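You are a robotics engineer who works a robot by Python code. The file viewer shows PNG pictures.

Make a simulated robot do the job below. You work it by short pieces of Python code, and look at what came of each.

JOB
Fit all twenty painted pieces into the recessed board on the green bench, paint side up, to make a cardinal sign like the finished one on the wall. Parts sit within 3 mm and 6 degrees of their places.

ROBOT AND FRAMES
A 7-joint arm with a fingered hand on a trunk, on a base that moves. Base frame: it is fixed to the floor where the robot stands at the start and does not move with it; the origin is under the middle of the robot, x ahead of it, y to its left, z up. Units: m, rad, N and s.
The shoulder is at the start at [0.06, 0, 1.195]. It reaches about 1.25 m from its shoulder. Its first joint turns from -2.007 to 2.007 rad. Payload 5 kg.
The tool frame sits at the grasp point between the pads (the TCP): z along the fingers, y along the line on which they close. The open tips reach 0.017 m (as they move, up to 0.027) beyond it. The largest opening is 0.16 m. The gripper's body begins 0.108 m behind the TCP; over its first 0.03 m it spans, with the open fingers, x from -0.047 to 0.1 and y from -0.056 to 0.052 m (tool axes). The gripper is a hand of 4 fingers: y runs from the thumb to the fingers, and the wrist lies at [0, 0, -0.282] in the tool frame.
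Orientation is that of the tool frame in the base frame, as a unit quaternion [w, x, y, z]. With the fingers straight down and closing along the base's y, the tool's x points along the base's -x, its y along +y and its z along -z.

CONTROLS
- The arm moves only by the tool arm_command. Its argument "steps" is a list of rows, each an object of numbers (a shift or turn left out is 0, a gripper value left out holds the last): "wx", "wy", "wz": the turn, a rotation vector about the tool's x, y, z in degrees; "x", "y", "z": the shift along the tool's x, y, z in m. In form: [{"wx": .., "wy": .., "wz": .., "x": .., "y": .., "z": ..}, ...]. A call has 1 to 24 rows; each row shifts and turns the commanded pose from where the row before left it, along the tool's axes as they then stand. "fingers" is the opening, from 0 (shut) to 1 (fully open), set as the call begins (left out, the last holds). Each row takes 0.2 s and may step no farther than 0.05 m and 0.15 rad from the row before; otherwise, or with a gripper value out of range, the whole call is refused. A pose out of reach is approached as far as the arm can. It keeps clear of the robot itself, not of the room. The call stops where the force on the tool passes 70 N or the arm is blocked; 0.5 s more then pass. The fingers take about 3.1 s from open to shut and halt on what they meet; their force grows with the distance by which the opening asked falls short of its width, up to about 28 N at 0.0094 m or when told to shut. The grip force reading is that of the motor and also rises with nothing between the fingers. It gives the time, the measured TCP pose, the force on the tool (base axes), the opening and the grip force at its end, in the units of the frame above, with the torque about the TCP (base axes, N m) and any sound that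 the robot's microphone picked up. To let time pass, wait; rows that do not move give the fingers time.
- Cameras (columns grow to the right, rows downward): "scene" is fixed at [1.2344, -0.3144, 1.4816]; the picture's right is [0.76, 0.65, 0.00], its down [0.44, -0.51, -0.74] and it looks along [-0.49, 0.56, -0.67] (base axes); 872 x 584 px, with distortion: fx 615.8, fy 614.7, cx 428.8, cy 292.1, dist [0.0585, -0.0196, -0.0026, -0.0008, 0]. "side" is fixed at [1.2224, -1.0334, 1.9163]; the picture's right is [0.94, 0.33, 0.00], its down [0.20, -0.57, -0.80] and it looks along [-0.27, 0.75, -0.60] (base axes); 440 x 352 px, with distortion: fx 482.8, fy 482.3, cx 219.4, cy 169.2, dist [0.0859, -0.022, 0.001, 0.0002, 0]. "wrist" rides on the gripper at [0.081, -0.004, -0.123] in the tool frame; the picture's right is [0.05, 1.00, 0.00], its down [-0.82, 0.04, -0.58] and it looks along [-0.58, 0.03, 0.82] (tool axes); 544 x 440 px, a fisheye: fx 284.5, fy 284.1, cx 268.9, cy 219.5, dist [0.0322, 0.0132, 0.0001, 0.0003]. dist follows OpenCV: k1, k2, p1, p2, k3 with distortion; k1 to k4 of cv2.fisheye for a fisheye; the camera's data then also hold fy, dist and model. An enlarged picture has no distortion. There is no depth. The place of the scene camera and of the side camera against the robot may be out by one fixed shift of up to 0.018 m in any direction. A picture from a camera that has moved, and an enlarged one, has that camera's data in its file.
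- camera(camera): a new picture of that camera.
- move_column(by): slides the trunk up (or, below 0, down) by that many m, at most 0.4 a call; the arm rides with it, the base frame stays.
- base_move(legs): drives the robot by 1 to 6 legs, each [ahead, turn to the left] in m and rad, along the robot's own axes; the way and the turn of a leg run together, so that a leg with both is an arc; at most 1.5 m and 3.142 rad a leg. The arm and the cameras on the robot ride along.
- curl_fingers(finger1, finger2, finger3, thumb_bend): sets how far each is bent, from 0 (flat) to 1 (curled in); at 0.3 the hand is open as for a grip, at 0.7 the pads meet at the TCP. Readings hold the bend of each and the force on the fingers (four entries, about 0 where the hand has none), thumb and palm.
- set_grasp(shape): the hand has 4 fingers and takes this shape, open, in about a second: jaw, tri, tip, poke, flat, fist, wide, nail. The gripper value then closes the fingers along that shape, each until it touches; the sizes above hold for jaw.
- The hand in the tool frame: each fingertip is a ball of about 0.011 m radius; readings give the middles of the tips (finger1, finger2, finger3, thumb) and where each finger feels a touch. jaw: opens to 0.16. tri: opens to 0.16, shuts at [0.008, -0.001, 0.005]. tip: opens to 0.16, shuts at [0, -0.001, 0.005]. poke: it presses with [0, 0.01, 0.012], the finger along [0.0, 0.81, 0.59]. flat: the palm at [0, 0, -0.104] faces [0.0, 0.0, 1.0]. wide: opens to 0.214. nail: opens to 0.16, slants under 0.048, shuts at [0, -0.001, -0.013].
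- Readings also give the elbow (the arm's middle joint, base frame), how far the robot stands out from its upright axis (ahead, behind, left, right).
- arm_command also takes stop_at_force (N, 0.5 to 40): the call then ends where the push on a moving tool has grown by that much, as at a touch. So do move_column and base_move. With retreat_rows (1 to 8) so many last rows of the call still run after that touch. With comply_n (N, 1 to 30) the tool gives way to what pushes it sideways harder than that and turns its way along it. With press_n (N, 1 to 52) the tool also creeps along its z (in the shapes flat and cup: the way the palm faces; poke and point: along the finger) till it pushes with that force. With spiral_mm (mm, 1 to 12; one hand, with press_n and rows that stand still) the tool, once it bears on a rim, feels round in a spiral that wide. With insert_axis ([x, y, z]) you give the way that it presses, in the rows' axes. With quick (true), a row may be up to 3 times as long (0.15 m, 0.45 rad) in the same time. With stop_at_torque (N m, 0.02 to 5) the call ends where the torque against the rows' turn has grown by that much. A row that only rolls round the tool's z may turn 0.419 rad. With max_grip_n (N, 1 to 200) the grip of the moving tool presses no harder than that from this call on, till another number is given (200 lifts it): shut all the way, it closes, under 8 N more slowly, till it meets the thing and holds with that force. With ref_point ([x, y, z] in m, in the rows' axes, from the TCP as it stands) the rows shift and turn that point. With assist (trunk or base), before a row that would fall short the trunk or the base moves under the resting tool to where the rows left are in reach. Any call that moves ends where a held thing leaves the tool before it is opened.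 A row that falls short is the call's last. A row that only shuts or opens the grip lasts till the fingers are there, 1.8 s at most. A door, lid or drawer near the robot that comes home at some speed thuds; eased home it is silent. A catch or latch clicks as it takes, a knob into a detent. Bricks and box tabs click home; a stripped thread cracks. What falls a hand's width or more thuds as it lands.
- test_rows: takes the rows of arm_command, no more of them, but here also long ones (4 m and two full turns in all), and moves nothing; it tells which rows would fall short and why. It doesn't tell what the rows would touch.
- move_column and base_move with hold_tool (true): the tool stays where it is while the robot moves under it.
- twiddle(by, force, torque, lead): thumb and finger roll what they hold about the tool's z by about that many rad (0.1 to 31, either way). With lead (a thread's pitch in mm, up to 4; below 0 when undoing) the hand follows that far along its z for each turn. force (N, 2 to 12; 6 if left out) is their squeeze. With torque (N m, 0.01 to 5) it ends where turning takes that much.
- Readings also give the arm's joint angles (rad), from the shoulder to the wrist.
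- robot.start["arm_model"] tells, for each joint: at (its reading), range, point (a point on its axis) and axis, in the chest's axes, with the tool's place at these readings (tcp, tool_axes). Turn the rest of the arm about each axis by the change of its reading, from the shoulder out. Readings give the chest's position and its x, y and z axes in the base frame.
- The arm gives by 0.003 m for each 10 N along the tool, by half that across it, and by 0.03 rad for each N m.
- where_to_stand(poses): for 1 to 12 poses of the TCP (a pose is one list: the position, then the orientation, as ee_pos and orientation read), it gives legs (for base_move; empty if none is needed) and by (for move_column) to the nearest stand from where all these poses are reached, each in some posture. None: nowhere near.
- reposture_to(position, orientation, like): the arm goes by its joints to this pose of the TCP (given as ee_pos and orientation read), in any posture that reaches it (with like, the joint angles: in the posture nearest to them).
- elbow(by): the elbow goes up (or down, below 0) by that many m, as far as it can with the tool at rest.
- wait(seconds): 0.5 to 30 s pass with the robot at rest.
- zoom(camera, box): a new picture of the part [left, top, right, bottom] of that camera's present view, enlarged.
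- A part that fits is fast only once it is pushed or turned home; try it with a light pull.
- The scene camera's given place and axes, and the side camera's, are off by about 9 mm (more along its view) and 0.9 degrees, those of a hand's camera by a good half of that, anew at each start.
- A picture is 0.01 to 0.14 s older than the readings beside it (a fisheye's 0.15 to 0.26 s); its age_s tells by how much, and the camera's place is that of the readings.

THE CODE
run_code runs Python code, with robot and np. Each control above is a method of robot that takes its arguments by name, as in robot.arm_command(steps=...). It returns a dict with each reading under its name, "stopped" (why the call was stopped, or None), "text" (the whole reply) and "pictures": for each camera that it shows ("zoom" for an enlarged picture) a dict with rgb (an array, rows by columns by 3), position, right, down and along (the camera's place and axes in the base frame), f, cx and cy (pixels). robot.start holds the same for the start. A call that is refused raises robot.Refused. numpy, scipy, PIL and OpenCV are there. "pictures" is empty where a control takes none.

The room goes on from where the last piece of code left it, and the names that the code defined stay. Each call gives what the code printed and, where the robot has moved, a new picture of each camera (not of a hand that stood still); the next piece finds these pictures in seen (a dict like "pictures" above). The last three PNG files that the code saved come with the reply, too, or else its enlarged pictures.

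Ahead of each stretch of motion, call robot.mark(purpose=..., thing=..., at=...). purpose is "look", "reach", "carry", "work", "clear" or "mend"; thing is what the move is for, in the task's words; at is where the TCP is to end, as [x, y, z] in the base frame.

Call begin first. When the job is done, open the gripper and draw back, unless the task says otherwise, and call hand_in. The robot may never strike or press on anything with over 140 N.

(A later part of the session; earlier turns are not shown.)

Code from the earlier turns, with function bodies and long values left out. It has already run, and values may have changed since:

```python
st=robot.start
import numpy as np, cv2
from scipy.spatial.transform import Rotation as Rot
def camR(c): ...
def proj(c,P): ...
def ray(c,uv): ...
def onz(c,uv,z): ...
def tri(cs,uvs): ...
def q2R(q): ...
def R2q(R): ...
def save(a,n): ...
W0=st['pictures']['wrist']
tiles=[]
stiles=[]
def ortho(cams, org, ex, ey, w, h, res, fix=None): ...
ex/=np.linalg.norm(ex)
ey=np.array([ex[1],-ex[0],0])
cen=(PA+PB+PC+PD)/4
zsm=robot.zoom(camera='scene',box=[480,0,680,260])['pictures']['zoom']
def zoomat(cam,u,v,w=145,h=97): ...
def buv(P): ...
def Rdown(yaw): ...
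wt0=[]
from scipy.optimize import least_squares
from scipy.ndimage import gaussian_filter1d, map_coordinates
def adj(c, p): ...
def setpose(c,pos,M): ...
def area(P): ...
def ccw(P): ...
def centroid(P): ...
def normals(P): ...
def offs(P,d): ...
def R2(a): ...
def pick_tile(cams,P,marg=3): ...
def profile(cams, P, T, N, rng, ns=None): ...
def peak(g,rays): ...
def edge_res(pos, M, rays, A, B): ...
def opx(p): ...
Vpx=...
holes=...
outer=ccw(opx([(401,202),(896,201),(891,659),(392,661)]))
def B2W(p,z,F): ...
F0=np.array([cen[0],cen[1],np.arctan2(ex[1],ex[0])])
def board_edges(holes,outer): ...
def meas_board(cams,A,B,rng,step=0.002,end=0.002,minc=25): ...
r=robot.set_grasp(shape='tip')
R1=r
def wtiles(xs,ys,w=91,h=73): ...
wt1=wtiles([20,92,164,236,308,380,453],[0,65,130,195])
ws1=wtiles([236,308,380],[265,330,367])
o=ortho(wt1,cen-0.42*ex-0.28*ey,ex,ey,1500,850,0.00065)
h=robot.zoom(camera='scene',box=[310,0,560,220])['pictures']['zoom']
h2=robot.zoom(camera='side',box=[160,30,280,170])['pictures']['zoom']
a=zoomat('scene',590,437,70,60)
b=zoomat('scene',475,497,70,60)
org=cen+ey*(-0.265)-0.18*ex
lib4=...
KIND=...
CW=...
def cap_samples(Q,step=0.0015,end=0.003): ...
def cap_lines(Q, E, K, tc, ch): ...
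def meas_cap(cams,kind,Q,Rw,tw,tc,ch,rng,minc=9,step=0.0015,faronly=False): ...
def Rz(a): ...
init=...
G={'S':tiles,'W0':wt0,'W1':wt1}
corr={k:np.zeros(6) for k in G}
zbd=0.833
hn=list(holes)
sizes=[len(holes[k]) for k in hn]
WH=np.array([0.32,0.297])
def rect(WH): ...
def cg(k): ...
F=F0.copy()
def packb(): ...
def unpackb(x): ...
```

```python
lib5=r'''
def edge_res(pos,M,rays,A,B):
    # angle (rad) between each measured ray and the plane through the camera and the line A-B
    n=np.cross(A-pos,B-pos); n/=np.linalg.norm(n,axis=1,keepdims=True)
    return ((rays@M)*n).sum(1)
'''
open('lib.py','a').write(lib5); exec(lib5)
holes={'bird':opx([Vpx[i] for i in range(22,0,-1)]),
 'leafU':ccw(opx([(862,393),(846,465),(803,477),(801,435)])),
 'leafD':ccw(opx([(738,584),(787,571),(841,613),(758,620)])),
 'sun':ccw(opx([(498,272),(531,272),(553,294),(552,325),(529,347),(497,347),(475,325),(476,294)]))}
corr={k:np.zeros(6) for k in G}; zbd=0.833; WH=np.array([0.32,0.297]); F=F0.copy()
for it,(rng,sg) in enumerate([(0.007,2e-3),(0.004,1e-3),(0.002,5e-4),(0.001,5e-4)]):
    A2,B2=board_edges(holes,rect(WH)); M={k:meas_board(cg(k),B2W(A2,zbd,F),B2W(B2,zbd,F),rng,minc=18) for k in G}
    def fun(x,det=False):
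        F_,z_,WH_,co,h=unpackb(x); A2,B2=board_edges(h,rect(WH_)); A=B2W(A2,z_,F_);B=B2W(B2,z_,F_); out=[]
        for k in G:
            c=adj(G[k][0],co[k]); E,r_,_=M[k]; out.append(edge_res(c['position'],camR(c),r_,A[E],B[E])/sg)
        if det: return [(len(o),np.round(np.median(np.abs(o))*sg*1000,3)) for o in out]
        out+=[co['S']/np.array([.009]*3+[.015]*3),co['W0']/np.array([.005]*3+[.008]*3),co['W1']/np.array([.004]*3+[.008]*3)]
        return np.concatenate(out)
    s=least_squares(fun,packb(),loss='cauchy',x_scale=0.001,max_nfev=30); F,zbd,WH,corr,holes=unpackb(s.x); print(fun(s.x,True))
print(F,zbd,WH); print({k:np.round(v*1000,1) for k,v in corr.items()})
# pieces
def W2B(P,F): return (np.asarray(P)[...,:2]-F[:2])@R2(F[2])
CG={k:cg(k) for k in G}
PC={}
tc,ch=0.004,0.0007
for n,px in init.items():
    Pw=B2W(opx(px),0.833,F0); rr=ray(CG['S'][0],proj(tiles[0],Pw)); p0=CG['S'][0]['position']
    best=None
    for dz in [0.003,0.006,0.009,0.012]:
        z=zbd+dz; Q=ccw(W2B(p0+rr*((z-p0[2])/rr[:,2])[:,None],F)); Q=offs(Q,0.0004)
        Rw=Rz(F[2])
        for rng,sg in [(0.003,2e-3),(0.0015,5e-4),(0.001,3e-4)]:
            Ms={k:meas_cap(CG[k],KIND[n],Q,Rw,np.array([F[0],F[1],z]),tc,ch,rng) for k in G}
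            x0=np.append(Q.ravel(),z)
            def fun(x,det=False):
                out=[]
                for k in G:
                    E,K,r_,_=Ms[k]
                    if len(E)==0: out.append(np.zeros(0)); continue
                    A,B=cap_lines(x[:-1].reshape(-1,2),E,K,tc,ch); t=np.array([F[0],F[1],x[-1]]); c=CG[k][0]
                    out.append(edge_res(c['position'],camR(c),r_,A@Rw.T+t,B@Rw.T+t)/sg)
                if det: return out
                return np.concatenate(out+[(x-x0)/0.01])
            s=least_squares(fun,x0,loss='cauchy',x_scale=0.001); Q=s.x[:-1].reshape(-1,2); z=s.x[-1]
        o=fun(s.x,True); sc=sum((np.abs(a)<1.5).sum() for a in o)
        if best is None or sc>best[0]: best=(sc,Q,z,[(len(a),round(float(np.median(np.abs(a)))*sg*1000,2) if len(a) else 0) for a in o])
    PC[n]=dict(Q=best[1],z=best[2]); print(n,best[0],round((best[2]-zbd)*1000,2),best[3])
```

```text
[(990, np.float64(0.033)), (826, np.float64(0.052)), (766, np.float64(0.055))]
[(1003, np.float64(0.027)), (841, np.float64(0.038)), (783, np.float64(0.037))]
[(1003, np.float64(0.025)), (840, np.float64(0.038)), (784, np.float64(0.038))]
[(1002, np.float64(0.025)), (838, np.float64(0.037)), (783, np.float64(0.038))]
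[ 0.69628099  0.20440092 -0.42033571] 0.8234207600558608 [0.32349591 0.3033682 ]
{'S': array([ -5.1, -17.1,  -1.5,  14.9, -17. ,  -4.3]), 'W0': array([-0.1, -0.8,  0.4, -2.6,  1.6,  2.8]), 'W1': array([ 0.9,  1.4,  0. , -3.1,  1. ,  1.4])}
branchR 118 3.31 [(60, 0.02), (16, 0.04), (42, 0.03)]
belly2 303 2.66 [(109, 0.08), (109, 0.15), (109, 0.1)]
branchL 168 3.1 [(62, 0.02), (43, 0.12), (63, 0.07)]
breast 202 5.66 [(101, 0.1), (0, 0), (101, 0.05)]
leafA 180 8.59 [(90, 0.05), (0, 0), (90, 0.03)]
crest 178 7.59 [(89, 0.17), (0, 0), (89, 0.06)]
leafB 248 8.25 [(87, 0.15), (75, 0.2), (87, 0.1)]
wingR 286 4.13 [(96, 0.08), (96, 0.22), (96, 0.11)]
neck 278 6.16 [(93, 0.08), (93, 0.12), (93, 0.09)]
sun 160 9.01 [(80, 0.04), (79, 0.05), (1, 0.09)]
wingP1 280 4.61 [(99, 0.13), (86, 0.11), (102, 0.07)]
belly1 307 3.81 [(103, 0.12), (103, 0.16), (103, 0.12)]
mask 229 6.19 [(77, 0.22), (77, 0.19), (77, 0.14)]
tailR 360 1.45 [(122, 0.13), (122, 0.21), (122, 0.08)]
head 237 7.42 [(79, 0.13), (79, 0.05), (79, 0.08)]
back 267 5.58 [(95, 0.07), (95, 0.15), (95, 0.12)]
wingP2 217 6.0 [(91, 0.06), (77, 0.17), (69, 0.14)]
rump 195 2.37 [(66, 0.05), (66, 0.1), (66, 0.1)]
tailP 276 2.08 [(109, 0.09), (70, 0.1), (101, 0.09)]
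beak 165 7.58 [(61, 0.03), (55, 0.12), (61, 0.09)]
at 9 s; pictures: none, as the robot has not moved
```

```python
from scipy.sparse import lil_matrix
names=list(init)
def fit_piece(n,tc,ch,Ms,sg=2e-4):
    Rw=Rz(F[2]); x0=np.append(PC[n]['Q'].ravel(),PC[n]['z'])
    def fun(x,det=False):
        out=[]
        for k in Ms:
            E,K,r_,_=Ms[k]
            if len(E)<10: continue
            A,B=cap_lines(x[:-1].reshape(-1,2),E,K,tc,ch); t=np.array([F[0],F[1],x[-1]]); c=CG[k][0]
            out.append(edge_res(c['position'],camR(c),r_,A@Rw.T+t,B@Rw.T+t)/sg)
        return np.concatenate(out+[(x-x0)/0.01])
    s=least_squares(fun,x0,loss='cauchy',x_scale=0.001); return s
MM={n:{k:meas_cap(CG[k],KIND[n],PC[n]['Q'],Rz(F[2]),np.array([F[0],F[1],PC[n]['z']]),tc,ch,0.001) for k in G} for n in names}
sub=['belly2','leafB','wingR','neck','belly1','tailR','head','back','beak','rump']
for tc_ in [0.0035,0.004,0.0045,0.005]:
    print(tc_,[round(sum(fit_piece(n,tc_,ch_,MM[n]).cost for n in sub)) for ch_ in [0.0001,0.0004,0.0007,0.001]])
# side profile: rectify a near side face of some pieces
def side_img(n,e,k,off=0.0):
    Q=offs(PC[n]['Q'],off); a=B2W(Q[e],PC[n]['z']+0.003,F); b=B2W(Q[(e+1)%len(Q)],PC[n]['z']+0.003,F); t=(b-a)/np.linalg.norm(b-a)
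    return ortho(CG[k],(a+b)/2-t*0.008,t,[0,0,-1],320,640,0.00005)
ims=[]
for n in ['head','belly2','sun','tailR','mask']:
    Q=PC[n]['Q']; N=normals(Q); d=W2B(CG['S'][0]['position'],F)-Q.mean(0); e=int(np.argmax(N@d)); im=side_img(n,e,'S'); im=np.clip(im*1.8,0,255).astype(np.uint8)
    for j in range(0,33): cv2.line(im,(0,j*20),(8 if (j-3)%5 else 24,j*20),(0,255,255),1)
    ims.append(im); print(n,round((PC[n]['z']-zbd)*1000,2))
save(np.hstack(ims),'a.png')
ims=[]
for P_,e in [(holes['bird'][::-1],19),(holes['bird'][::-1],16),(rect(WH),1),(rect(WH),0)]:
    a=B2W(P_[e],zbd+0.003,F); b=B2W(P_[(e+1)%len(P_)],zbd+0.003,F); t=(b-a)/np.linalg.norm(b-a)
    im=ortho(CG['S'],(a+b)/2-t*0.008,t,[0,0,-1],320,640,0.00005)
    for j in range(0,33): cv2.line(im,(0,j*20),(8 if (j-3)%5 else 24,j*20),(0,255,255),1)
    ims.append(im)
save(np.hstack(ims),'b.png')
```

```text
0.0035 [653, 747, 863, 1004]
0.004 [552, 564, 631, 734]
0.0045 [611, 547, 520, 547]
0.005 [830, 696, 602, 543]
head 7.42
belly2 2.66
sun 9.01
tailR 1.45
mask 6.19
at 9 s; pictures: a.png, b.png
```

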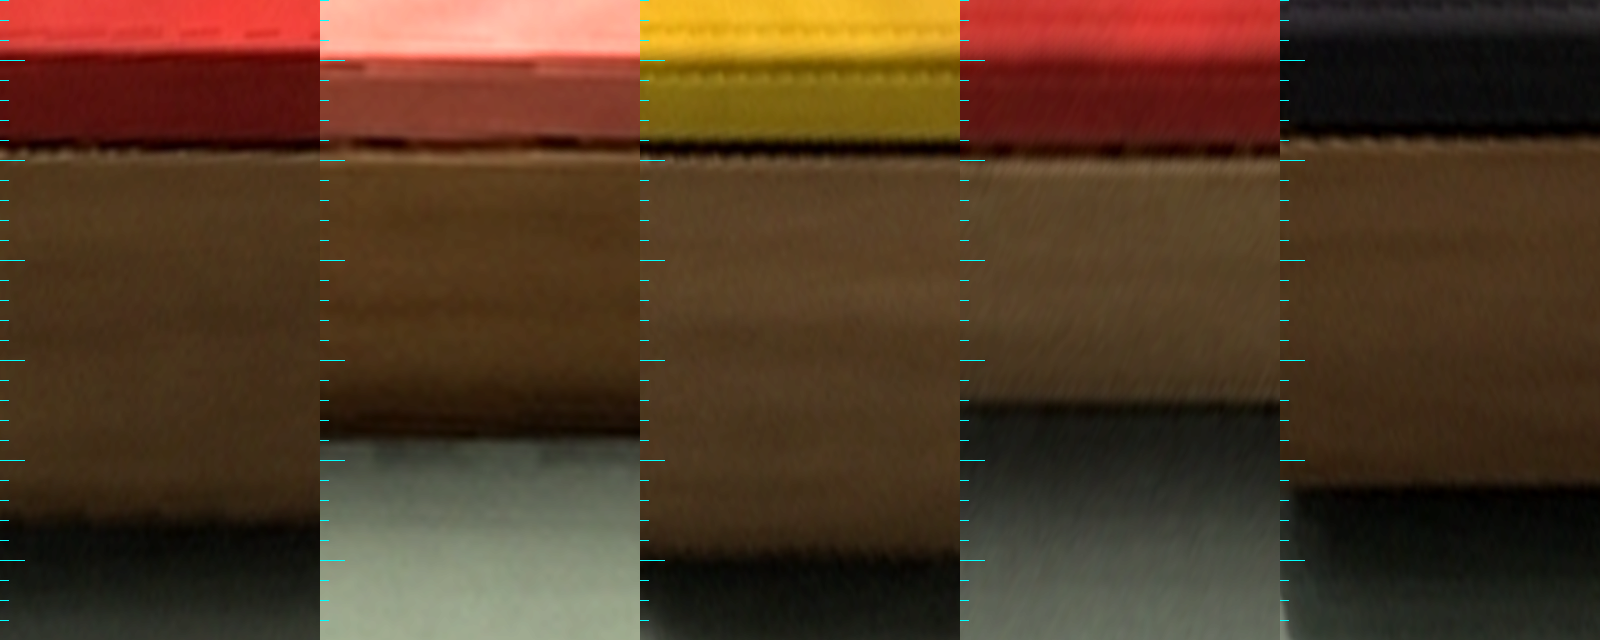

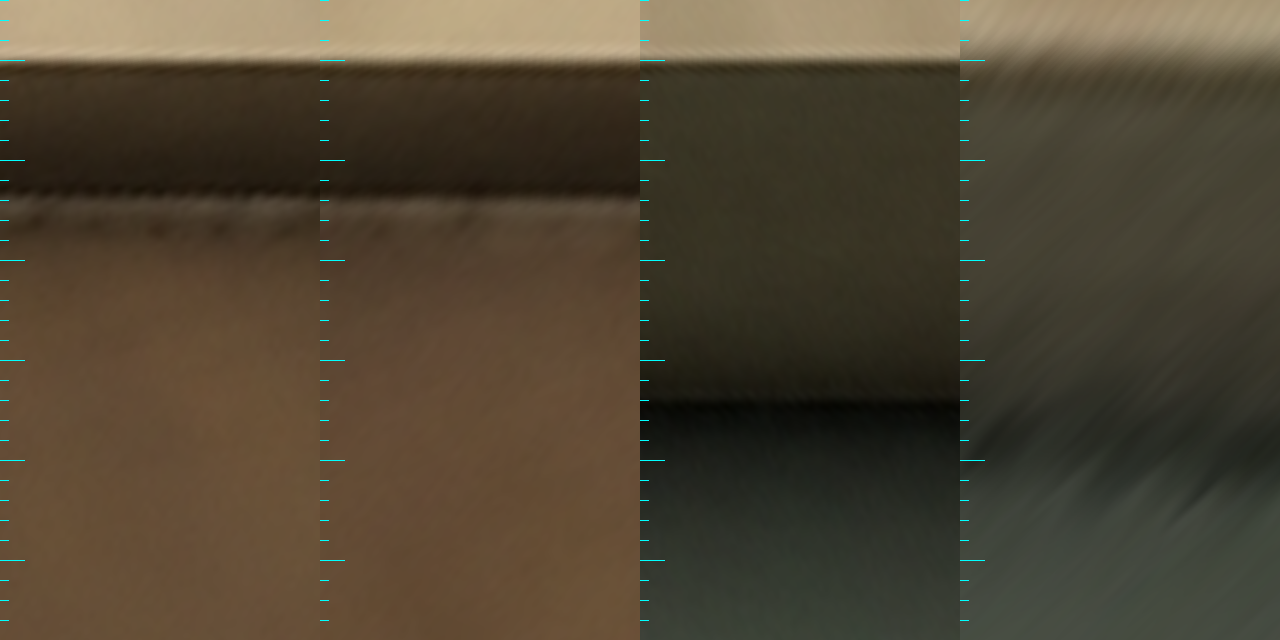

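```python
tc,ch=0.0045,0.0007
for n in names:
    s=fit_piece(n,tc,ch,MM[n]); PC[n]['Q']=s.x[:-1].reshape(-1,2); PC[n]['z']=s.x[-1]
DV={f'V{22-i}':p for i,p in enumerate(offs(holes['bird'],-0.0004))}
# inner points from the sample by an affine map
sp={'V22':(778,411),'V3':(922,440),'V21':(745,501),'V20':(667,587),'V19':(580,702),'V14':(630,772),'V8':(833,768),'V7':(903,666),'V6':(898,560),'V13':(722,811),'V18':(552,763)}
X=np.array([list(v)+[1] for v in sp.values()]); Y=np.array([DV[k] for k in sp]); Af=np.linalg.lstsq(X,Y,rcond=None)[0]
for k,v in {'I1':(857,446),'I2':(853,513),'I3':(818,558),'I4':(737,628),'I5':(645,708),'I6':(725,722),'I7':(812,675),'I8':(585,768)}.items(): DV[k]=np.array(list(v)+[1])@Af
for hname in ['leafU','leafD','sun']:
    for i,p in enumerate(offs(holes[hname],-0.0004)): DV[f'{hname}{i}']=p
TOP={'crest':'V1 V2 V22','head':'V22 V2 V3 I1','neck':'V22 I1 I2 I3 V21','mask':'I1 V3 V5 V6 I2','beak':'V3 V4 V5','back':'V21 I3 I4 V20','breast':'I2 V6 V7 I7 I3','wingP1':'V20 I4 I5 V19','wingR':'I4 I6 V14 I5','wingP2':'I3 I7 I6 I4','rump':'V19 I5 V14 V18','belly1':'I7 V7 V8 I6','belly2':'I6 V8 V13 V14','tailP':'V18 I8 V16 V17','tailR':'I8 V14 V15 V16','branchL':'V13 V8 V11 V12','branchR':'V8 V9 V10 V11'}
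TOP={k:v.split() for k,v in TOP.items()}
for k in ['leafU','leafD','sun']: TOP[k]=[f'{k}{i}' for i in range(len(holes[k]))]
for k,v in TOP.items():
    if area([DV[i] for i in v])<0: TOP[k]=v[::-1]
def procr(A,B):
    a=A-A.mean(0); b=B-B.mean(0); th=np.arctan2((a[:,0]*b[:,1]-a[:,1]*b[:,0]).sum(),(a*b).sum()); t=B.mean(0)-A.mean(0)@R2(th).T
    return th,t,np.sqrt(((A@R2(th).T+t-B)**2).sum(1).mean())
for n in names:
    Q=offs(PC[n]['Q'],0.0009); out=[]
    for k,v in TOP.items():
        if len(v)!=len(Q): continue
        D=np.array([DV[i] for i in v])
        for s_ in range(len(Q)): out.append((round(procr(np.roll(Q,-s_,0),D)[2]*1000,2),k,s_))
    out.sort(); print(n,round((PC[n]['z']-zbd)*1000+17,1),out[:3] if n!='sun' else out)
```

```text
branchR 20.3 [(np.float64(4.3), 'branchR', 1), (np.float64(5.12), 'tailR', 0), (np.float64(7.04), 'branchR', 3)]
belly2 19.8 [(np.float64(1.38), 'belly2', 3), (np.float64(3.13), 'belly2', 1), (np.float64(4.21), 'wingP2', 0)]
branchL 20.1 [(np.float64(4.46), 'branchL', 1), (np.float64(11.18), 'branchR', 3), (np.float64(11.76), 'wingP1', 2)]
breast 23.0 [(np.float64(0.69), 'breast', 0), (np.float64(8.17), 'mask', 3), (np.float64(8.82), 'neck', 3)]
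leafA 25.8 [(np.float64(0.99), 'leafD', 2), (np.float64(3.39), 'leafU', 0), (np.float64(4.87), 'head', 0)]
crest 24.9 [(np.float64(1.16), 'crest', 2), (np.float64(10.13), 'beak', 2), (np.float64(12.61), 'beak', 0)]
leafB 25.5 [(np.float64(1.0), 'leafU', 0), (np.float64(2.94), 'leafD', 2), (np.float64(5.33), 'head', 0)]
wingR 21.4 [(np.float64(1.72), 'wingR', 0), (np.float64(6.11), 'wingP2', 0), (np.float64(6.59), 'wingR', 2)]
neck 23.4 [(np.float64(0.59), 'neck', 0), (np.float64(8.06), 'mask', 0), (np.float64(8.97), 'breast', 2)]
sun 26.3 [(np.float64(0.46), 'sun', 6), (np.float64(0.47), 'sun', 2), (np.float64(0.47), 'sun', 3), (np.float64(0.47), 'sun', 5), (np.float64(0.47), 'sun', 7), (np.float64(0.48), 'sun', 1), (np.float64(0.48), 'sun', 4), (np.float64(0.49), 'sun', 0)]
wingP1 21.8 [(np.float64(1.83), 'wingP1', 3), (np.float64(6.99), 'back', 3), (np.float64(8.02), 'belly1', 1)]
belly1 21.1 [(np.float64(0.51), 'belly1', 3), (np.float64(4.96), 'wingP2', 2), (np.float64(6.34), 'belly2', 1)]
mask 23.4 [(np.float64(0.8), 'mask', 0), (np.float64(7.53), 'neck', 0), (np.float64(7.68), 'breast', 2)]
tailR 18.7 [(np.float64(0.62), 'tailR', 1), (np.float64(3.64), 'branchR', 2), (np.float64(6.11), 'tailP', 1)]
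head 24.7 [(np.float64(0.87), 'head', 1), (np.float64(3.9), 'leafD', 3), (np.float64(4.82), 'leafU', 1)]
back 22.7 [(np.float64(1.3), 'back', 1), (np.float64(3.89), 'back', 3), (np.float64(7.73), 'back', 2)]
wingP2 23.1 [(np.float64(0.87), 'wingP2', 2), (np.float64(3.75), 'belly2', 1), (np.float64(3.91), 'belly2', 3)]
rump 19.5 [(np.float64(1.71), 'rump', 2), (np.float64(3.36), 'rump', 0), (np.float64(6.91), 'rump', 3)]
tailP 19.0 [(np.float64(0.71), 'tailP', 3), (np.float64(5.07), 'branchR', 0), (np.float64(5.37), 'tailR', 3)]
beak 24.7 [(np.float64(0.67), 'beak', 1), (np.float64(5.91), 'beak', 2), (np.float64(5.94), 'beak', 0)]
at 9 s; pictures: none, as the robot has not moved
```

```python
ren={'leafA':'leafD','leafB':'leafU'}
for a_,b_ in ren.items():
    PC[b_]=PC.pop(a_); KIND[b_]='green'; MM.pop(a_)
names=[ren.get(n,n) for n in names]
POSE={}
for n in names:
    Q=offs(PC[n]['Q'],0.0009); D=np.array([DV[i] for i in TOP[n]]); c0=centroid(D)
    e,s_=min((procr(np.roll(Q,-s_,0),D)[2],s_) for s_ in range(len(Q)))
    th,t,_=procr(D-c0,np.roll(Q,-s_,0)); POSE[n]=np.array([t[0],t[1],th,PC[n]['z']-zbd])
C0={n:centroid(np.array([DV[i] for i in TOP[n]])) for n in names}
dk=list(DV); ga,gb=0.0004,0.0009
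def capQ(n,DV,gb): return offs(np.array([DV[i] for i in TOP[n]]),-gb)-C0[n]
def holesD(DV,ga):
    h={'bird':offs(np.array([DV[f'V{i}'] for i in range(22,0,-1)]),ga)}
    for k in ['leafU','leafD','sun']: h[k]=offs(np.array([DV[i] for i in TOP[k]]),ga)
    return h
def pose3(p,F,zbd): return Rz(F[2]+p[2]),B2W(p[:2],zbd+p[3],F)
def packd(): return np.concatenate([[ga,gb],np.array([DV[k] for k in dk]).ravel()]+[POSE[n] for n in names])
def unpackd(x):
    D=dict(zip(dk,x[2:2+2*len(dk)].reshape(-1,2))); P=dict(zip(names,x[2+2*len(dk):].reshape(-1,4))); return x[0],x[1],D,P
A2,B2=board_edges(holesD(DV,ga),rect(WH)); MB={k:meas_board(CG[k],B2W(A2,zbd,F),B2W(B2,zbd,F),0.001,minc=18,step=0.003) for k in G}
for rng,sg in [(0.004,1.5e-3),(0.002,5e-4),(0.001,2e-4)]:
    MM={n:{k:meas_cap(CG[k],KIND[n],capQ(n,DV,gb),*pose3(POSE[n],F,zbd),tc,ch,rng,step=0.003) for k in G} for n in names}
    x0=packd()
    def fun(x,det=False):
        ga_,gb_,D,P=unpackd(x); out=[]; lab=[]
        A2,B2=board_edges(holesD(D,ga_),rect(WH)); A=B2W(A2,zbd,F);B=B2W(B2,zbd,F)
        for k in G:
            c=CG[k][0]; E,r_,_=MB[k]; out.append(edge_res(c['position'],camR(c),r_,A[E],B[E])/sg); lab.append(('board',k))
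        for n in names:
            Q=capQ(n,D,gb_); Rw,t=pose3(P[n],F,zbd)
            for k in G:
                E,K,r_,_=MM[n][k]
                if len(E)<8: continue
                A,B=cap_lines(Q,E,K,tc,ch); c=CG[k][0]; out.append(edge_res(c['position'],camR(c),r_,A@Rw.T+t,B@Rw.T+t)/sg); lab.append((n,k))
        if det: return out,lab
        return np.concatenate(out+[(x-x0)/0.02])
    s=least_squares(fun,x0,loss='cauchy',x_scale=0.001,max_nfev=15); ga,gb,DV,POSE=unpackd(s.x); print(ga,gb,s.cost)
o,lab=fun(s.x,True); print([(l,len(a),round(float(np.percentile(np.abs(a),80))*sg*1000,2)) for a,l in zip(o,lab)])
for n in names: print(n,np.round(POSE[n][:2],4),round(np.degrees(POSE[n][2]),1),round(POSE[n][3]*1000+17,1))
o=ortho(CG['W1'],B2W([-0.4,0.29],zbd+0.005,F),Rz(F[2])[:,0],-Rz(F[2])[:,1],1700,980,0.0005)
def px(p): return np.round(np.stack([(p[...,0]+0.4)/0.0005,(0.29-p[...,1])/0.0005],-1)*8).astype(np.int32)
for n in names:
    Q=capQ(n,DV,gb); cv2.polylines(o,[px(Q+C0[n])],True,(0,255,255),1,cv2.LINE_AA,3); cv2.polylines(o,[px(Q@R2(POSE[n][2]).T+POSE[n][:2])],True,(0,255,255),1,cv2.LINE_AA,3)
    for p in (C0[n],POSE[n][:2]): cv2.putText(o,n,tuple(int(v) for v in px(p)//8-[22,0]),0,0.4,(255,255,255),1,cv2.LINE_AA)
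save(o,'a.png')
```

```text
0.00015563997184868148 0.0006934774417279754 47.634746757313536
0.00013469539302565558 0.0006623289146658452 205.03940821346941
0.0001355607152010069 0.0006414989331560985 650.0683660532951
[(('board', 'S'), 673, 0.05), (('board', 'W0'), 565, 0.09), (('board', 'W1'), 530, 0.1), (('branchR', 'S'), 29, 0.02), (('branchR', 'W1'), 20, 0.03), (('belly2', 'S'), 54, 0.19), (('belly2', 'W0'), 54, 0.33), (('belly2', 'W1'), 54, 0.26), (('branchL', 'S'), 31, 0.03), (('branchL', 'W0'), 22, 0.14), (('branchL', 'W1'), 31, 0.15), (('breast', 'S'), 51, 0.12), (('breast', 'W1'), 51, 0.12), (('leafD', 'S'), 45, 0.07), (('leafD', 'W1'), 45, 0.09), (('crest', 'S'), 45, 0.26), (('crest', 'W1'), 45, 0.13), (('leafU', 'S'), 43, 0.1), (('leafU', 'W0'), 37, 0.18), (('leafU', 'W1'), 43, 0.21), (('wingR', 'S'), 48, 0.17), (('wingR', 'W0'), 48, 0.25), (('wingR', 'W1'), 48, 0.24), (('neck', 'S'), 48, 0.19), (('neck', 'W0'), 48, 0.2), (('neck', 'W1'), 48, 0.24), (('sun', 'S'), 40, 0.08), (('sun', 'W0'), 39, 0.36), (('wingP1', 'S'), 50, 0.24), (('wingP1', 'W0'), 44, 0.19), (('wingP1', 'W1'), 51, 0.28), (('belly1', 'S'), 53, 0.2), (('belly1', 'W0'), 53, 0.16), (('belly1', 'W1'), 53, 0.17), (('mask', 'S'), 39, 0.21), (('mask', 'W0'), 39, 0.33), (('mask', 'W1'), 39, 0.21), (('tailR', 'S'), 62, 0.2), (('tailR', 'W0'), 62, 0.29), (('tailR', 'W1'), 62, 0.13), (('head', 'S'), 41, 0.19), (('head', 'W0'), 41, 0.11), (('head', 'W1'), 41, 0.1), (('back', 'S'), 48, 0.12), (('back', 'W0'), 48, 0.39), (('back', 'W1'), 48, 0.23), (('wingP2', 'S'), 48, 0.24), (('wingP2', 'W0'), 39, 0.83), (('wingP2', 'W1'), 40, 1.53), (('rump', 'S'), 33, 0.2), (('rump', 'W0'), 33, 0.29), (('rump', 'W1'), 33, 0.21), (('tailP', 'S'), 56, 0.26), (('tailP', 'W0'), 34, 0.35), (('tailP', 'W1'), 56, 1.63), (('beak',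 'S'), 31, 0.04), (('beak', 'W0'), 28, 0.68), (('beak', 'W1'), 31, 0.1)]
branchR [-0.2819  0.2015] 84.7 20.4
belly2 [-0.2133  0.2013] -85.8 19.9
branchL [-0.1069  0.2325] 58.2 20.1
breast [-0.0079  0.2057] 67.2 23.0
leafD [0.0924 0.2157] -167.5 25.9
crest [0.1738 0.2247] -72.2 25.0
leafU [0.2883 0.2352] 108.9 25.5
wingR [0.3721 0.2188] 42.6 21.4
neck [0.2674 0.1464] 55.8 23.4
sun [0.3817 0.1248] -79.5 26.3
wingP1 [0.2513 0.0472] -19.7 21.8
belly1 [0.361  0.0295] -25.0 21.1
mask [ 0.3935 -0.0491] 1.4 23.4
tailR [ 0.3102 -0.0861] 155.2 18.7
head [ 0.2313 -0.112 ] 83.1 24.7
back [-0.26    0.1053] 166.4 22.7
wingP2 [-0.2934  0.0263] -64.4 22.4
rump [-0.1988  0.0175] -114.6 19.5
tailP [-0.2851 -0.0625] -19.1 19.1
beak [-0.226 -0.134] -169.3 24.7
at 9 s; pictures: a.png
```

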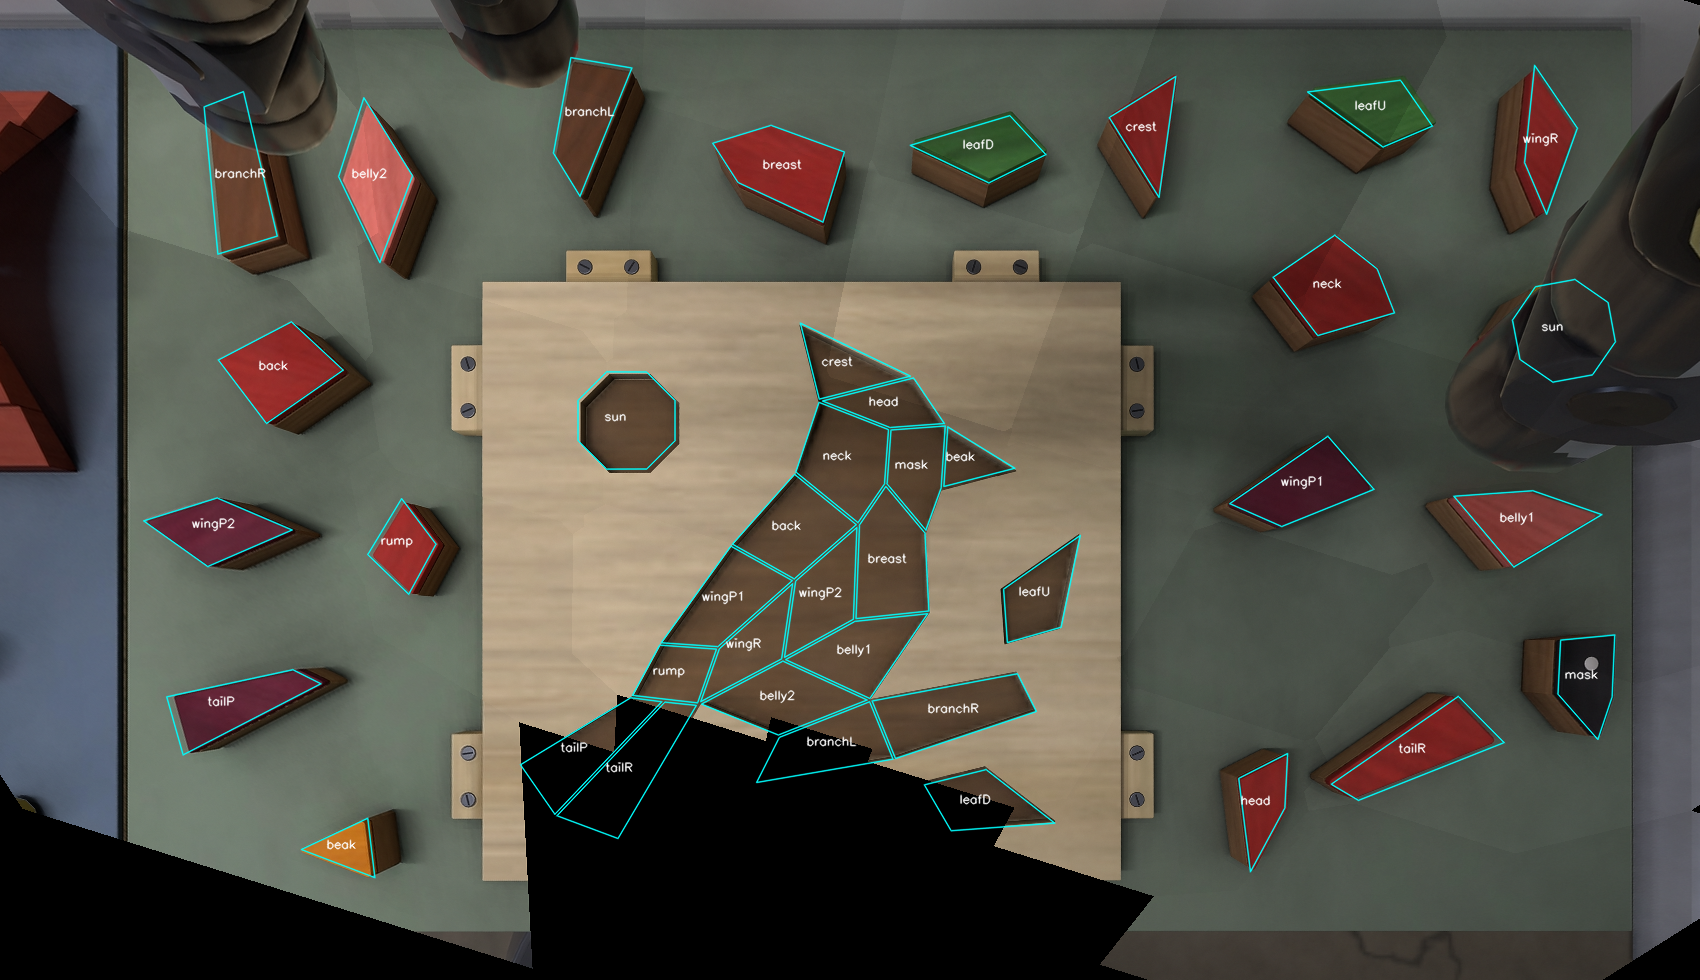

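```python
# sample plane: fit the sample's outer right/bottom edges + screws by triangulation
def smp(cams,Y): 
    return ortho(cams,B2W([-0.2,Y],1.25,F),Rz(F[2])[:,0],[0,0,-1],800,760,0.0005)
cs_=[adj(c,corr['S']) for c in stiles+[zsm]]; cw_=[adj(c,corr['W1']) for c in ws1+wt1]
save(np.hstack([smp(cs_,0.285),smp(cw_,0.285)]),'a.png')
lib6=r'''
def pdist(P,X):
    # distance from points X to polygon P (0 inside), and nearest point
    X=np.atleast_2d(X); A=P[None]; e=(np.roll(P,-1,0)-P)[None]; t=np.clip(((X[:,None]-A)*e).sum(2)/(e*e).sum(2),0,1); C=A+t[...,None]*e
    d=np.linalg.norm(X[:,None]-C,axis=2); j=d.argmin(1); i=np.arange(len(X))
    a=P[None]; b=np.roll(P,-1,0)[None]; x=X[:,None,0]; y=X[:,None,1]
    cr=((a[...,1]>y)!=(b[...,1]>y))&(x<(b[...,0]-a[...,0])*(y-a[...,1])/(b[...,1]-a[...,1]+1e-15)+a[...,0]); ins=cr.sum(1)%2==1
    return d[i,j]*np.where(ins,-1,1),C[i,j],j,t[i,j]
RB=0.011
def grips(P,ths,os_):
    TH,O=[a.ravel() for a in np.meshgrid(ths,os_)]; u=np.stack([np.cos(TH),np.sin(TH)],1); c=O[:,None]*np.stack([-u[:,1],u[:,0]],1)
    L=np.linalg.norm(np.roll(P,-1,0)-P,axis=1); out=[]
    for sg in (1,-1):
        lo=np.zeros(len(TH)); hi=lo+0.09
        for i in range(18):
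            m=(lo+hi)/2; k=pdist(P,c+sg*m[:,None]*u)[0]<RB; lo=np.where(k,m,lo); hi=np.where(k,hi,m)
        b=c+sg*lo[:,None]*u; d,C,j,t=pdist(P,b); out.append((b,C,j,np.minimum(t,1-t)*L[j]))
    (b1,C1,j1,m1),(b2,C2,j2,m2)=out; l=C1-C2; l/=np.linalg.norm(l,axis=1,keepdims=True)+1e-12
    a1=np.degrees(np.arccos(np.clip(((b1-C1)/RB*l).sum(1),-1,1))); a2=np.degrees(np.arccos(np.clip((-(b2-C2)/RB*l).sum(1),-1,1)))
    return dict(th=TH,o=O,b1=b1,b2=b2,fa=np.maximum(a1,a2),m=np.minimum(m1,m2),m1=m1,m2=m2,j1=j1,j2=j2,com=np.abs(C1[:,0]*l[:,1]-C1[:,1]*l[:,0]),w=np.linalg.norm(b1-b2,axis=1)-2*RB)
'''
open('lib.py','a').write(lib6); exec(lib6)
for n in names:
    c_=centroid(np.array([DV[i] for i in TOP[n]])); d=c_-C0[n]; POSE[n][:2]+=R2(POSE[n][2])@d; C0[n]=c_
HH={n:POSE[n][3]+0.017 for n in names}
BODY={n:offs(capQ(n,DV,gb),0.0002) for n in names}
GR={n:grips(BODY[n],np.radians(np.arange(0,180,2)),np.arange(-0.016,0.0161,0.001)) for n in names}
for n in names:
    g=GR[n]; k=(g['m']>0.003)&(g['com']<0.008)&(g['fa']<28); T_=TOP[n]; txt=[]
    for pr in sorted(set(tuple(sorted(p)) for p in zip(g['j1'][k],g['j2'][k]))):
        kk=np.where(k&(np.minimum(g['j1'],g['j2'])==pr[0])&(np.maximum(g['j1'],g['j2'])==pr[1]))[0]; i=kk[np.argmin(g['fa'][kk]+300*g['com'][kk])]
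        txt.append(f"{T_[pr[0]]}-{T_[(pr[0]+1)%len(T_)]}/{T_[pr[1]]}-{T_[(pr[1]+1)%len(T_)]} fa{g['fa'][i]:.0f} w{g['w'][i]*1000:.0f} c{g['com'][i]*1000:.0f} th{np.degrees(g['th'][i]):.0f} pick{(np.degrees(g['th'][i]+POSE[n][2]))%180:.0f}")
    print(n,round(HH[n]*1000,1),' | '.join(txt) if n!='sun' else '')
```

```text
branchR 20.4 V11-V10/V9-V8 fa5 w26 c0 th104 pick9 | V10-V9/V8-V11 fa3 w73 c0 th24 pick109
belly2 19.9 V14-V13/V8-I6 fa3 w35 c0 th66 pick160 | V14-V13/I6-V14 fa26 w30 c6 th92 pick6 | V13-V8/V8-I6 fa24 w32 c3 th88 pick2 | V13-V8/I6-V14 fa4 w33 c0 th114 pick28
branchL 20.1 V12-V11/V8-V13 fa7 w25 c0 th106 pick164 | V11-V8/V13-V12 fa25 w54 c0 th178 pick56
breast 23.0 I3-I7/V7-V6 fa3 w35 c0 th0 pick67 | I7-V7/I2-I3 fa26 w53 c0 th120 pick7
leafD 25.9 leafD0-leafD1/leafD1-leafD2 fa22 w28 c0 th74 pick86 | leafD0-leafD1/leafD2-leafD3 fa7 w29 c0 th100 pick112 | leafD1-leafD2/leafD3-leafD0 fa12 w34 c4 th42 pick54
crest 25.0 V22-V2/V2-V1 fa20 w23 c0 th84 pick12 | V2-V1/V1-V22 fa27 w27 c0 th40 pick148
leafU 25.5 leafU0-leafU1/leafU2-leafU3 fa8 w32 c1 th176 pick105 | leafU1-leafU2/leafU3-leafU0 fa10 w31 c1 th116 pick45 | leafU2-leafU3/leafU3-leafU0 fa23 w27 c0 th146 pick75
wingR 21.4 I5-V14/I6-I4 fa22 w32 c3 th176 pick39 | V14-I6/I4-I5 fa8 w23 c0 th124 pick167 | I6-I4/I4-I5 fa21 w23 c5 th152 pick15
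neck 23.4 V21-I3/I1-V22 fa9 w43 c0 th60 pick116 | I3-I2/V22-V21 fa8 w44 c5 th154 pick30 | I2-I1/V22-V21 fa8 w43 c0 th168 pick44
sun 26.3 
wingP1 21.8 V19-I5/I4-V20 fa14 w50 c1 th74 pick54 | I5-I4/V20-V19 fa6 w29 c0 th138 pick118
belly1 21.1 I6-V8/V7-I7 fa16 w35 c0 th80 pick55 | I6-V8/I7-I6 fa27 w31 c5 th92 pick67 | V8-V7/I7-I6 fa14 w32 c0 th132 pick107
mask 23.4 I2-V6/V5-V3 fa22 w25 c6 th18 pick19 | V6-V5/I1-I2 fa18 w28 c7 th162 pick163 | V5-V3/I1-I2 fa0 w27 c0 th176 pick177
tailR 18.7 V16-V15/V14-I8 fa19 w73 c5 th68 pick43 | V15-V14/I8-V16 fa8 w24 c0 th142 pick117
head 24.7 I1-V3/V2-V22 fa7 w22 c1 th100 pick3 | V3-V2/V22-I1 fa20 w27 c3 th50 pick133 | V2-V22/V22-I1 fa18 w20 c3 th86 pick169
back 22.7 V20-I4/I3-V21 fa5 w43 c0 th56 pick42 | I4-I3/V21-V20 fa5 w37 c0 th134 pick120
wingP2 22.4 I4-I6/I6-I7 fa27 w29 c5 th146 pick82 | I4-I6/I7-I3 fa4 w31 c0 th174 pick110 | I6-I7/I3-I4 fa8 w33 c0 th126 pick62 | I7-I3/I3-I4 fa24 w28 c4 th154 pick90
rump 19.5 V18-V14/I5-V19 fa3 w27 c0 th84 pick149 | V14-I5/V19-V18 fa5 w29 c0 th156 pick41
tailP 19.1 V16-I8/V18-V17 fa9 w22 c0 th128 pick109
beak 24.7 V5-V4/V4-V3 fa24 w19 c0 th82 pick93
at 9 s; pictures: a.png
```

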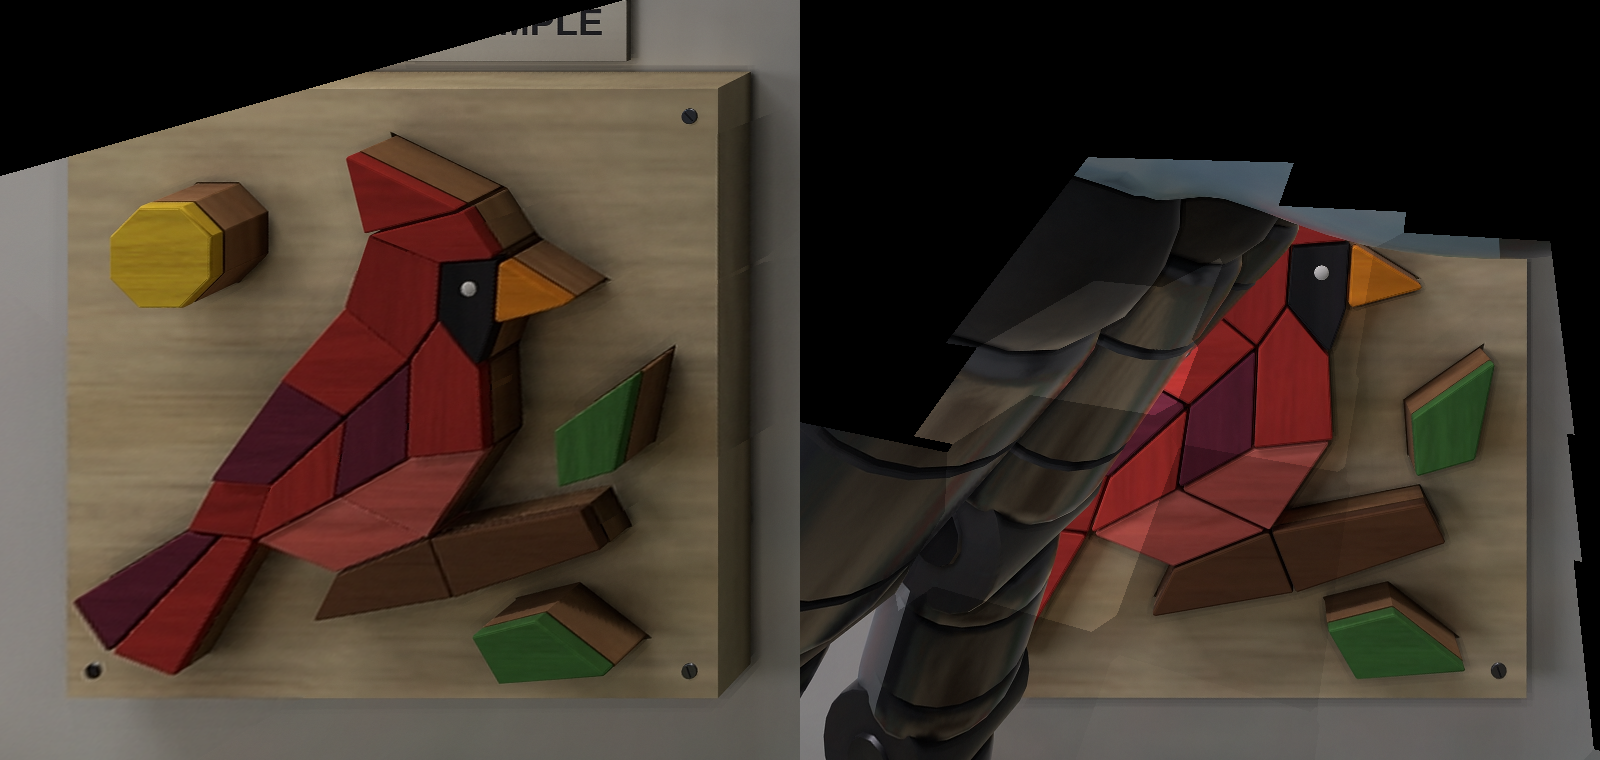

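```python
HOL=holesD(DV,ga)
def hole_of(n): return HOL[n] if n in HOL else HOL['bird']
PLACE={n:BODY[n]+C0[n] for n in names}
def need(d,top): return np.where(d<RB+0.0005,top+np.sqrt(np.maximum((RB+0.0005)**2-np.maximum(d,0)**2,0)),0)
CAND={}
allow={'leafD':(40,60),'leafU':(35,55),'crest':(0,25),'branchL':(150,180),'wingR':(150,180)}
for n in names:
    g=GR[n]; k=(g['m']>0.0035)&(g['com']<0.006)&(g['fa']<(25 if n=='beak' else 22))
    pk=np.degrees(g['th']+POSE[n][2])%180
    if n in allow: k&=(pk>=allow[n][0])&(pk<=allow[n][1])
    g={a:b[k] for a,b in g.items()}; u=np.stack([np.cos(g['th']),np.sin(g['th'])],1)
    pts=[g['b1']+C0[n],g['b1']+C0[n]+0.003*u,g['b2']+C0[n],g['b2']+C0[n]-0.003*u]
    hb=HH[n]-0.0025
    g['d0']=np.maximum(np.max([need(-pdist(hole_of(n),p)[0],0.007) for p in pts],0)-hb,0)
    g['dn']=np.array([np.maximum(np.max([need(pdist(PLACE[m],p)[0],HH[m]) for p in pts],0)-hb,0) if m!=n else 0*g['th'] for m in names])
    g['gc']=(g['fa']/20)**2*0.5+(g['com']/0.005)**2*0.25+0.3*np.exp(-(g['m']-0.0035)/0.002)
    CAND[n]=g
# shared edges
NB={n:[] for n in names}
for n in names:
    P=PLACE[n]; Nn=normals(P); Q=np.roll(P,-1,0)
    for e in range(len(P)):
        for t in (0.2,0.8):
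            x=P[e]+t*(Q[e]-P[e]); who='wall'
            for m in names:
                if m!=n and pdist(PLACE[m],x+0.002*Nn[e])[0][0]<0: who=m
            NB[n].append((who,Nn[e],np.linalg.norm(Q[e]-P[e])/2))
dirs=np.stack([np.cos(np.arange(36)*np.pi/18),np.sin(np.arange(36)*np.pi/18)],1)
from functools import lru_cache
@lru_cache(None)
def pcost(n,placed):
    g=CAND[n]; d=g['d0'].copy()
    for m in placed: d=np.maximum(d,g['dn'][names.index(m)])
    Ns=[v for w,v,l in NB[n] if w in placed]
    free=np.mean((dirs@np.array(Ns).T).max(1)<0.35) if Ns else 1.0
    c=g['gc']+np.where(d>0.005,0.6+(0.5+3*free)*np.clip((d-0.005)/0.008,0,2),d*30)
    i=int(np.argmin(c)); anch=any(w=='wall' or w in placed for w,v,l in NB[n])
    return c[i]+(0 if anch else 0.3),i,d[i],free
REL={n:set(m for j,m in enumerate(names) if CAND[n]['dn'][j].max()>0)|set(w for w,v,l in NB[n] if w!='wall') for n in names}
def ocost(o):
    s=set(); t=0
    for n in o: t+=pcost(n,frozenset(s&REL[n]))[0]; s.add(n)
    return t
import random
bird=[n for n in names if n not in ('sun','leafU','leafD')]
res=[]
for trial in range(6):
    o=bird[:]; random.shuffle(o); c=ocost(o)
    for it in range(15000):
        T=0.5*(1-it/15000)**2+0.002; p=o[:]; x=p.pop(random.randrange(17)); p.insert(random.randrange(17),x); c2=ocost(p)
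        if c2<c or random.random()<np.exp((c-c2)/T): o,c=p,c2
    res.append((c,o))
res.sort(); print([round(c,2) for c,o in res])
def show(o):
    s=set()
    for n in o:
        c,i,d,fr=pcost(n,frozenset(s&REL[n])); g=CAND[n]; s.add(n)
        print(f"{n:8s} cost {c:.2f} drop {d*1000:.1f} free {fr:.2f} fa {g['fa'][i]:.0f} w {g['w'][i]*1000:.0f} com {g['com'][i]*1000:.1f} m {g['m'][i]*1000:.1f} th {np.degrees(g['th'][i]):.0f} pick {np.degrees(g['th'][i]+POSE[n][2])%180:.0f}")
show(res[0][1]); print(); show(res[3][1])
```

```text
[np.float64(8.49), np.float64(8.49), np.float64(8.49), np.float64(8.49), np.float64(8.49), np.float64(8.49)]
breast   cost 0.02 drop 0.0 free 1.00 fa 3 w 35 com 0.5 m 15.0 th 0 pick 67
back     cost 0.04 drop 0.0 free 1.00 fa 5 w 43 com 0.1 m 13.9 th 56 pick 42
crest    cost 0.52 drop 0.0 free 1.00 fa 20 w 23 com 0.3 m 11.5 th 84 pick 12
tailP    cost 0.17 drop 1.9 free 1.00 fa 9 w 22 com 0.5 m 29.5 th 128 pick 109
tailR    cost 0.99 drop 2.3 free 0.61 fa 21 w 73 com 4.1 m 4.6 th 66 pick 41
branchL  cost 0.08 drop 0.9 free 1.00 fa 7 w 25 com 0.1 m 22.9 th 106 pick 164
rump     cost 0.09 drop 1.5 free 0.61 fa 5 w 29 com 0.1 m 9.3 th 156 pick 41
head     cost 0.90 drop 0.0 free 0.61 fa 20 w 26 com 3.7 m 3.6 th 50 pick 133
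neck     cost 0.11 drop 0.0 free 0.08 fa 8 w 42 com 0.6 m 8.4 th 168 pick 44
beak     cost 0.74 drop 0.0 free 1.00 fa 24 w 19 com 0.3 m 11.5 th 82 pick 93
mask     cost 1.27 drop 15.3 free 0.00 fa 0 w 27 com 1.0 m 9.5 th 176 pick 177
belly2   cost 0.45 drop 1.1 free 0.61 fa 15 w 36 com 3.2 m 8.9 th 58 pick 152
wingP1   cost 0.05 drop 0.0 free 0.22 fa 6 w 29 com 0.2 m 20.4 th 138 pick 118
belly1   cost 0.26 drop 0.0 free 0.22 fa 14 w 33 com 0.5 m 9.2 th 132 pick 107
wingP2   cost 1.47 drop 14.5 free 0.06 fa 5 w 31 com 0.6 m 7.5 th 176 pick 112
wingR    cost 1.29 drop 14.4 free 0.00 fa 8 w 23 com 0.7 m 10.0 th 124 pick 167
branchR  cost 0.05 drop 0.6 free 0.61 fa 5 w 26 com 0.3 m 32.8 th 104 pick 9

tailP    cost 0.17 drop 1.9 free 1.00 fa 9 w 22 com 0.5 m 29.5 th 128 pick 109
crest    cost 0.52 drop 0.0 free 1.00 fa 20 w 23 com 0.3 m 11.5 th 84 pick 12
branchL  cost 0.08 drop 0.9 free 1.00 fa 7 w 25 com 0.1 m 22.9 th 106 pick 164
head     cost 0.90 drop 0.0 free 0.61 fa 20 w 26 com 3.7 m 3.6 th 50 pick 133
breast   cost 0.02 drop 0.0 free 1.00 fa 3 w 35 com 0.5 m 15.0 th 0 pick 67
back     cost 0.04 drop 0.0 free 1.00 fa 5 w 43 com 0.1 m 13.9 th 56 pick 42
tailR    cost 0.99 drop 2.3 free 0.61 fa 21 w 73 com 4.1 m 4.6 th 66 pick 41
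rump     cost 0.09 drop 1.5 free 0.61 fa 5 w 29 com 0.1 m 9.3 th 156 pick 41
neck     cost 0.11 drop 0.0 free 0.08 fa 8 w 42 com 0.6 m 8.4 th 168 pick 44
belly2   cost 0.45 drop 1.1 free 0.61 fa 15 w 36 com 3.2 m 8.9 th 58 pick 152
wingP1   cost 0.05 drop 0.0 free 0.22 fa 6 w 29 com 0.2 m 20.4 th 138 pick 118
belly1   cost 0.26 drop 0.0 free 0.22 fa 14 w 33 com 0.5 m 9.2 th 132 pick 107
wingP2   cost 1.47 drop 14.5 free 0.06 fa 5 w 31 com 0.6 m 7.5 th 176 pick 112
beak     cost 0.74 drop 0.0 free 1.00 fa 24 w 19 com 0.3 m 11.5 th 82 pick 93
branchR  cost 0.05 drop 0.6 free 0.61 fa 5 w 26 com 0.3 m 32.8 th 104 pick 9
mask     cost 1.27 drop 15.3 free 0.00 fa 0 w 27 com 1.0 m 9.5 th 176 pick 177
wingR    cost 1.29 drop 14.4 free 0.00 fa 8 w 23 com 0.7 m 10.0 th 124 pick 167
at 9 s; pictures: none, as the robot has not moved
```

```python
lib7=r'''
from scipy.spatial.transform import Slerp
def toolR(yaw,ty=0,tx=0):
    # yaw: heading of the tool's y in the bench frame (deg); ty>0 leans the hand toward its camera side; tx>0 leans it toward the fingers' side
    a=np.radians(yaw)+F[2]; y=np.array([np.cos(a),np.sin(a),0]); z=np.array([0,0,-1.]); R=np.stack([np.cross(y,z),y,z],1)
    return R@Rot.from_rotvec([np.radians(tx),0,0]).as_matrix()@Rot.from_rotvec([0,-np.radians(ty),0]).as_matrix()
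def decomp(R,near=None):
    y=R[:,1]; yaw=np.degrees(np.arctan2(y[1],y[0])-F[2])
    if near is not None: yaw=near+(yaw-near+180)%360-180
    tx=np.degrees(np.arcsin(-y[2])); M=toolR(yaw,0,tx).T@R; ty=-np.degrees(np.arctan2(M[0,2],M[0,0]))
    return np.array([yaw,ty,tx])
def rows_from(p0,R0,Ps,Rs):
    rows=[]
    for p,R in zip(Ps,Rs):
        d=R0.T@(p-p0); w=np.degrees(Rot.from_matrix(R0.T@R).as_rotvec())
        rows.append(dict(x=float(d[0]),y=float(d[1]),z=float(d[2]),wx=float(w[0]),wy=float(w[1]),wz=float(w[2]))); p0,R0=p,R
    return rows
def arc(p0,a0,p1,a1,up0,up1,zc=None,via=None,maxd=0.046,maxa=0.145,slow0=True,slow1=True):
    # straight up by up0, a rounded way over, straight down by up1; angles (yaw, ty, tx) change on the way over
    p0=np.array(p0,float);p1=np.array(p1,float);a0=np.array(a0,float);a1=np.array(a1,float); ez=np.array([0,0,1.])
    q0=p0+up0*ez; q1=p1+up1*ez; s=np.linspace(0,1,400)[:,None]
    zt=max(q0[2],q1[2])+0.025 if zc is None else zc
    c0=q0.copy(); c1=q1.copy(); c0[2]=zt if up0>0 else q0[2]; c1[2]=zt if up1>0 else q1[2]
    if up0==0: c0=q0+(c1-q0)*0.4
    if up1==0: c1=np.array([*(q1+(c0-q1)*0.15)[:2],max(zt,q1[2])])
    if via is not None: c0=c0+via[0]; c1=c1+via[1]
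    P=(1-s)**3*q0+3*s*(1-s)**2*c0+3*s*s*(1-s)*c1+s**3*q1
    h=np.clip(s,0,1); h=0.5*h+0.5*h*h*(3-2*h); A=a0+h*(a1-a0)
    l=np.linspace(0,1,30)[:,None]
    P=np.vstack([p0+l*(q0-p0),P,q1+l*(p1-q1)]); A=np.vstack([np.repeat([a0],30,0),A,np.repeat([a1],30,0)])
    dl=np.linalg.norm(np.diff(P,axis=0),axis=1); da=np.radians(np.linalg.norm(np.diff(A,axis=0),axis=1))
    S=np.concatenate([[0],np.cumsum(dl)])[:-1]; lim=np.full(len(dl),maxd)
    if slow0: lim=np.minimum(lim,0.012+0.7*S)
    if slow1: lim=np.minimum(lim,0.008+0.7*(dl.sum()-S))
    T=np.concatenate([[0],np.cumsum(np.maximum(dl/lim,da/maxa)+1e-9)]); n=int(np.ceil(T[-1])); t=np.linspace(0,T[-1],n+1)[1:]
    return np.stack([np.interp(t,T,P[:,i]) for i in range(3)],1),np.stack([np.interp(t,T,A[:,i]) for i in range(3)],1)
def now(): return np.array(LAST['ee_pos']),LASTR
def short(r):
    print('t',r['t'],'stop',r['stopped'],'ee',r['ee_pos'],'F',r['ft_force'],'w',r['grip_width'],'gf',r['gripper_force'],'ff',r['finger forces'],'tips',r['fingertips'][1],r['fingertips'][3],'q',r['joint angles'],'trunk',r['trunk travel left (down, up)'])
'''
open('lib.py','a').write(lib7); exec(lib7)
S_=np.array([DV[i] for i in TOP['sun']])-C0['sun']; print(np.linalg.norm(S_,axis=1).round(5),np.degrees(np.arctan2(*normals(S_).T[::-1])).round(2))
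o1=ortho(CG['S'],B2W(POSE['sun'][:2]+[-0.035,0.035],zbd+POSE['sun'][3],F),Rz(F[2])[:,0],-Rz(F[2])[:,1],500,500,0.00014)
o2=ortho(cs_,B2W([-0.125,0.262],1.17,F),Rz(F[2])[:,0],[0,0,-1],500,500,0.00014)
save(np.clip((np.hstack([o1,o2]).astype(float)-70)*3,0,255),'a.png')
LAST=R1; print(R1['orientation'],R1['ee_pos']); w=wt1[0]
Rt=q2R(R1['orientation']); print(decomp(Rt)); print(Rt.T@(w['position']-R1['ee_pos']),camR(w)@Rt)
Rt0=q2R(st['orientation']); print(Rt0.T@(W0['position']-st['ee_pos']),camR(W0)@Rt0); print(repr(w['position']),repr(w['right']))
print(toolR(90,10,0).round(2),toolR(90,0,10).round(2),decomp(toolR(200,12,-7),180))
```

```text
[0.02695 0.02696 0.02697 0.02696 0.02694 0.02695 0.02696 0.02697] [ 1.7994e+02 -1.3492e+02 -8.9800e+01 -4.4930e+01 -1.0000e-01  4.4950e+01
  8.9800e+01  1.3491e+02]
[0.0, -0.386, 0.922, 0.001] [0.7735, 0.2224, 1.0728]
[ 1.59517246e+02  4.42731085e-02 -1.05750662e-01]
[ 0.07984769 -0.00468386 -0.12277059] [[ 5.29433927e-02  9.98597207e-01  7.84312160e-04]
 [-8.16063614e-01  4.37185084e-02 -5.76306230e-01]
 [-5.75532080e-01  2.98715584e-02  8.17233452e-01]]
[ 0.0819 -0.0034 -0.1239] [[ 0.0515584   0.99866779 -0.00208961]
 [-0.81606477  0.04092484 -0.57650972]
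 [-0.57565617  0.03142918  0.81708762]]
array([0.7209, 0.162 , 1.1955]) array([-0.7486,  0.6631,  0.001 ])
[[-0.9   0.41  0.16]
 [ 0.4   0.91 -0.07]
 [-0.17  0.   -0.98]] [[-0.91  0.4  -0.07]
 [ 0.41  0.9  -0.16]
 [ 0.   -0.17 -0.98]] [200.  12.  -7.]
at 9 s; pictures: a.png
```

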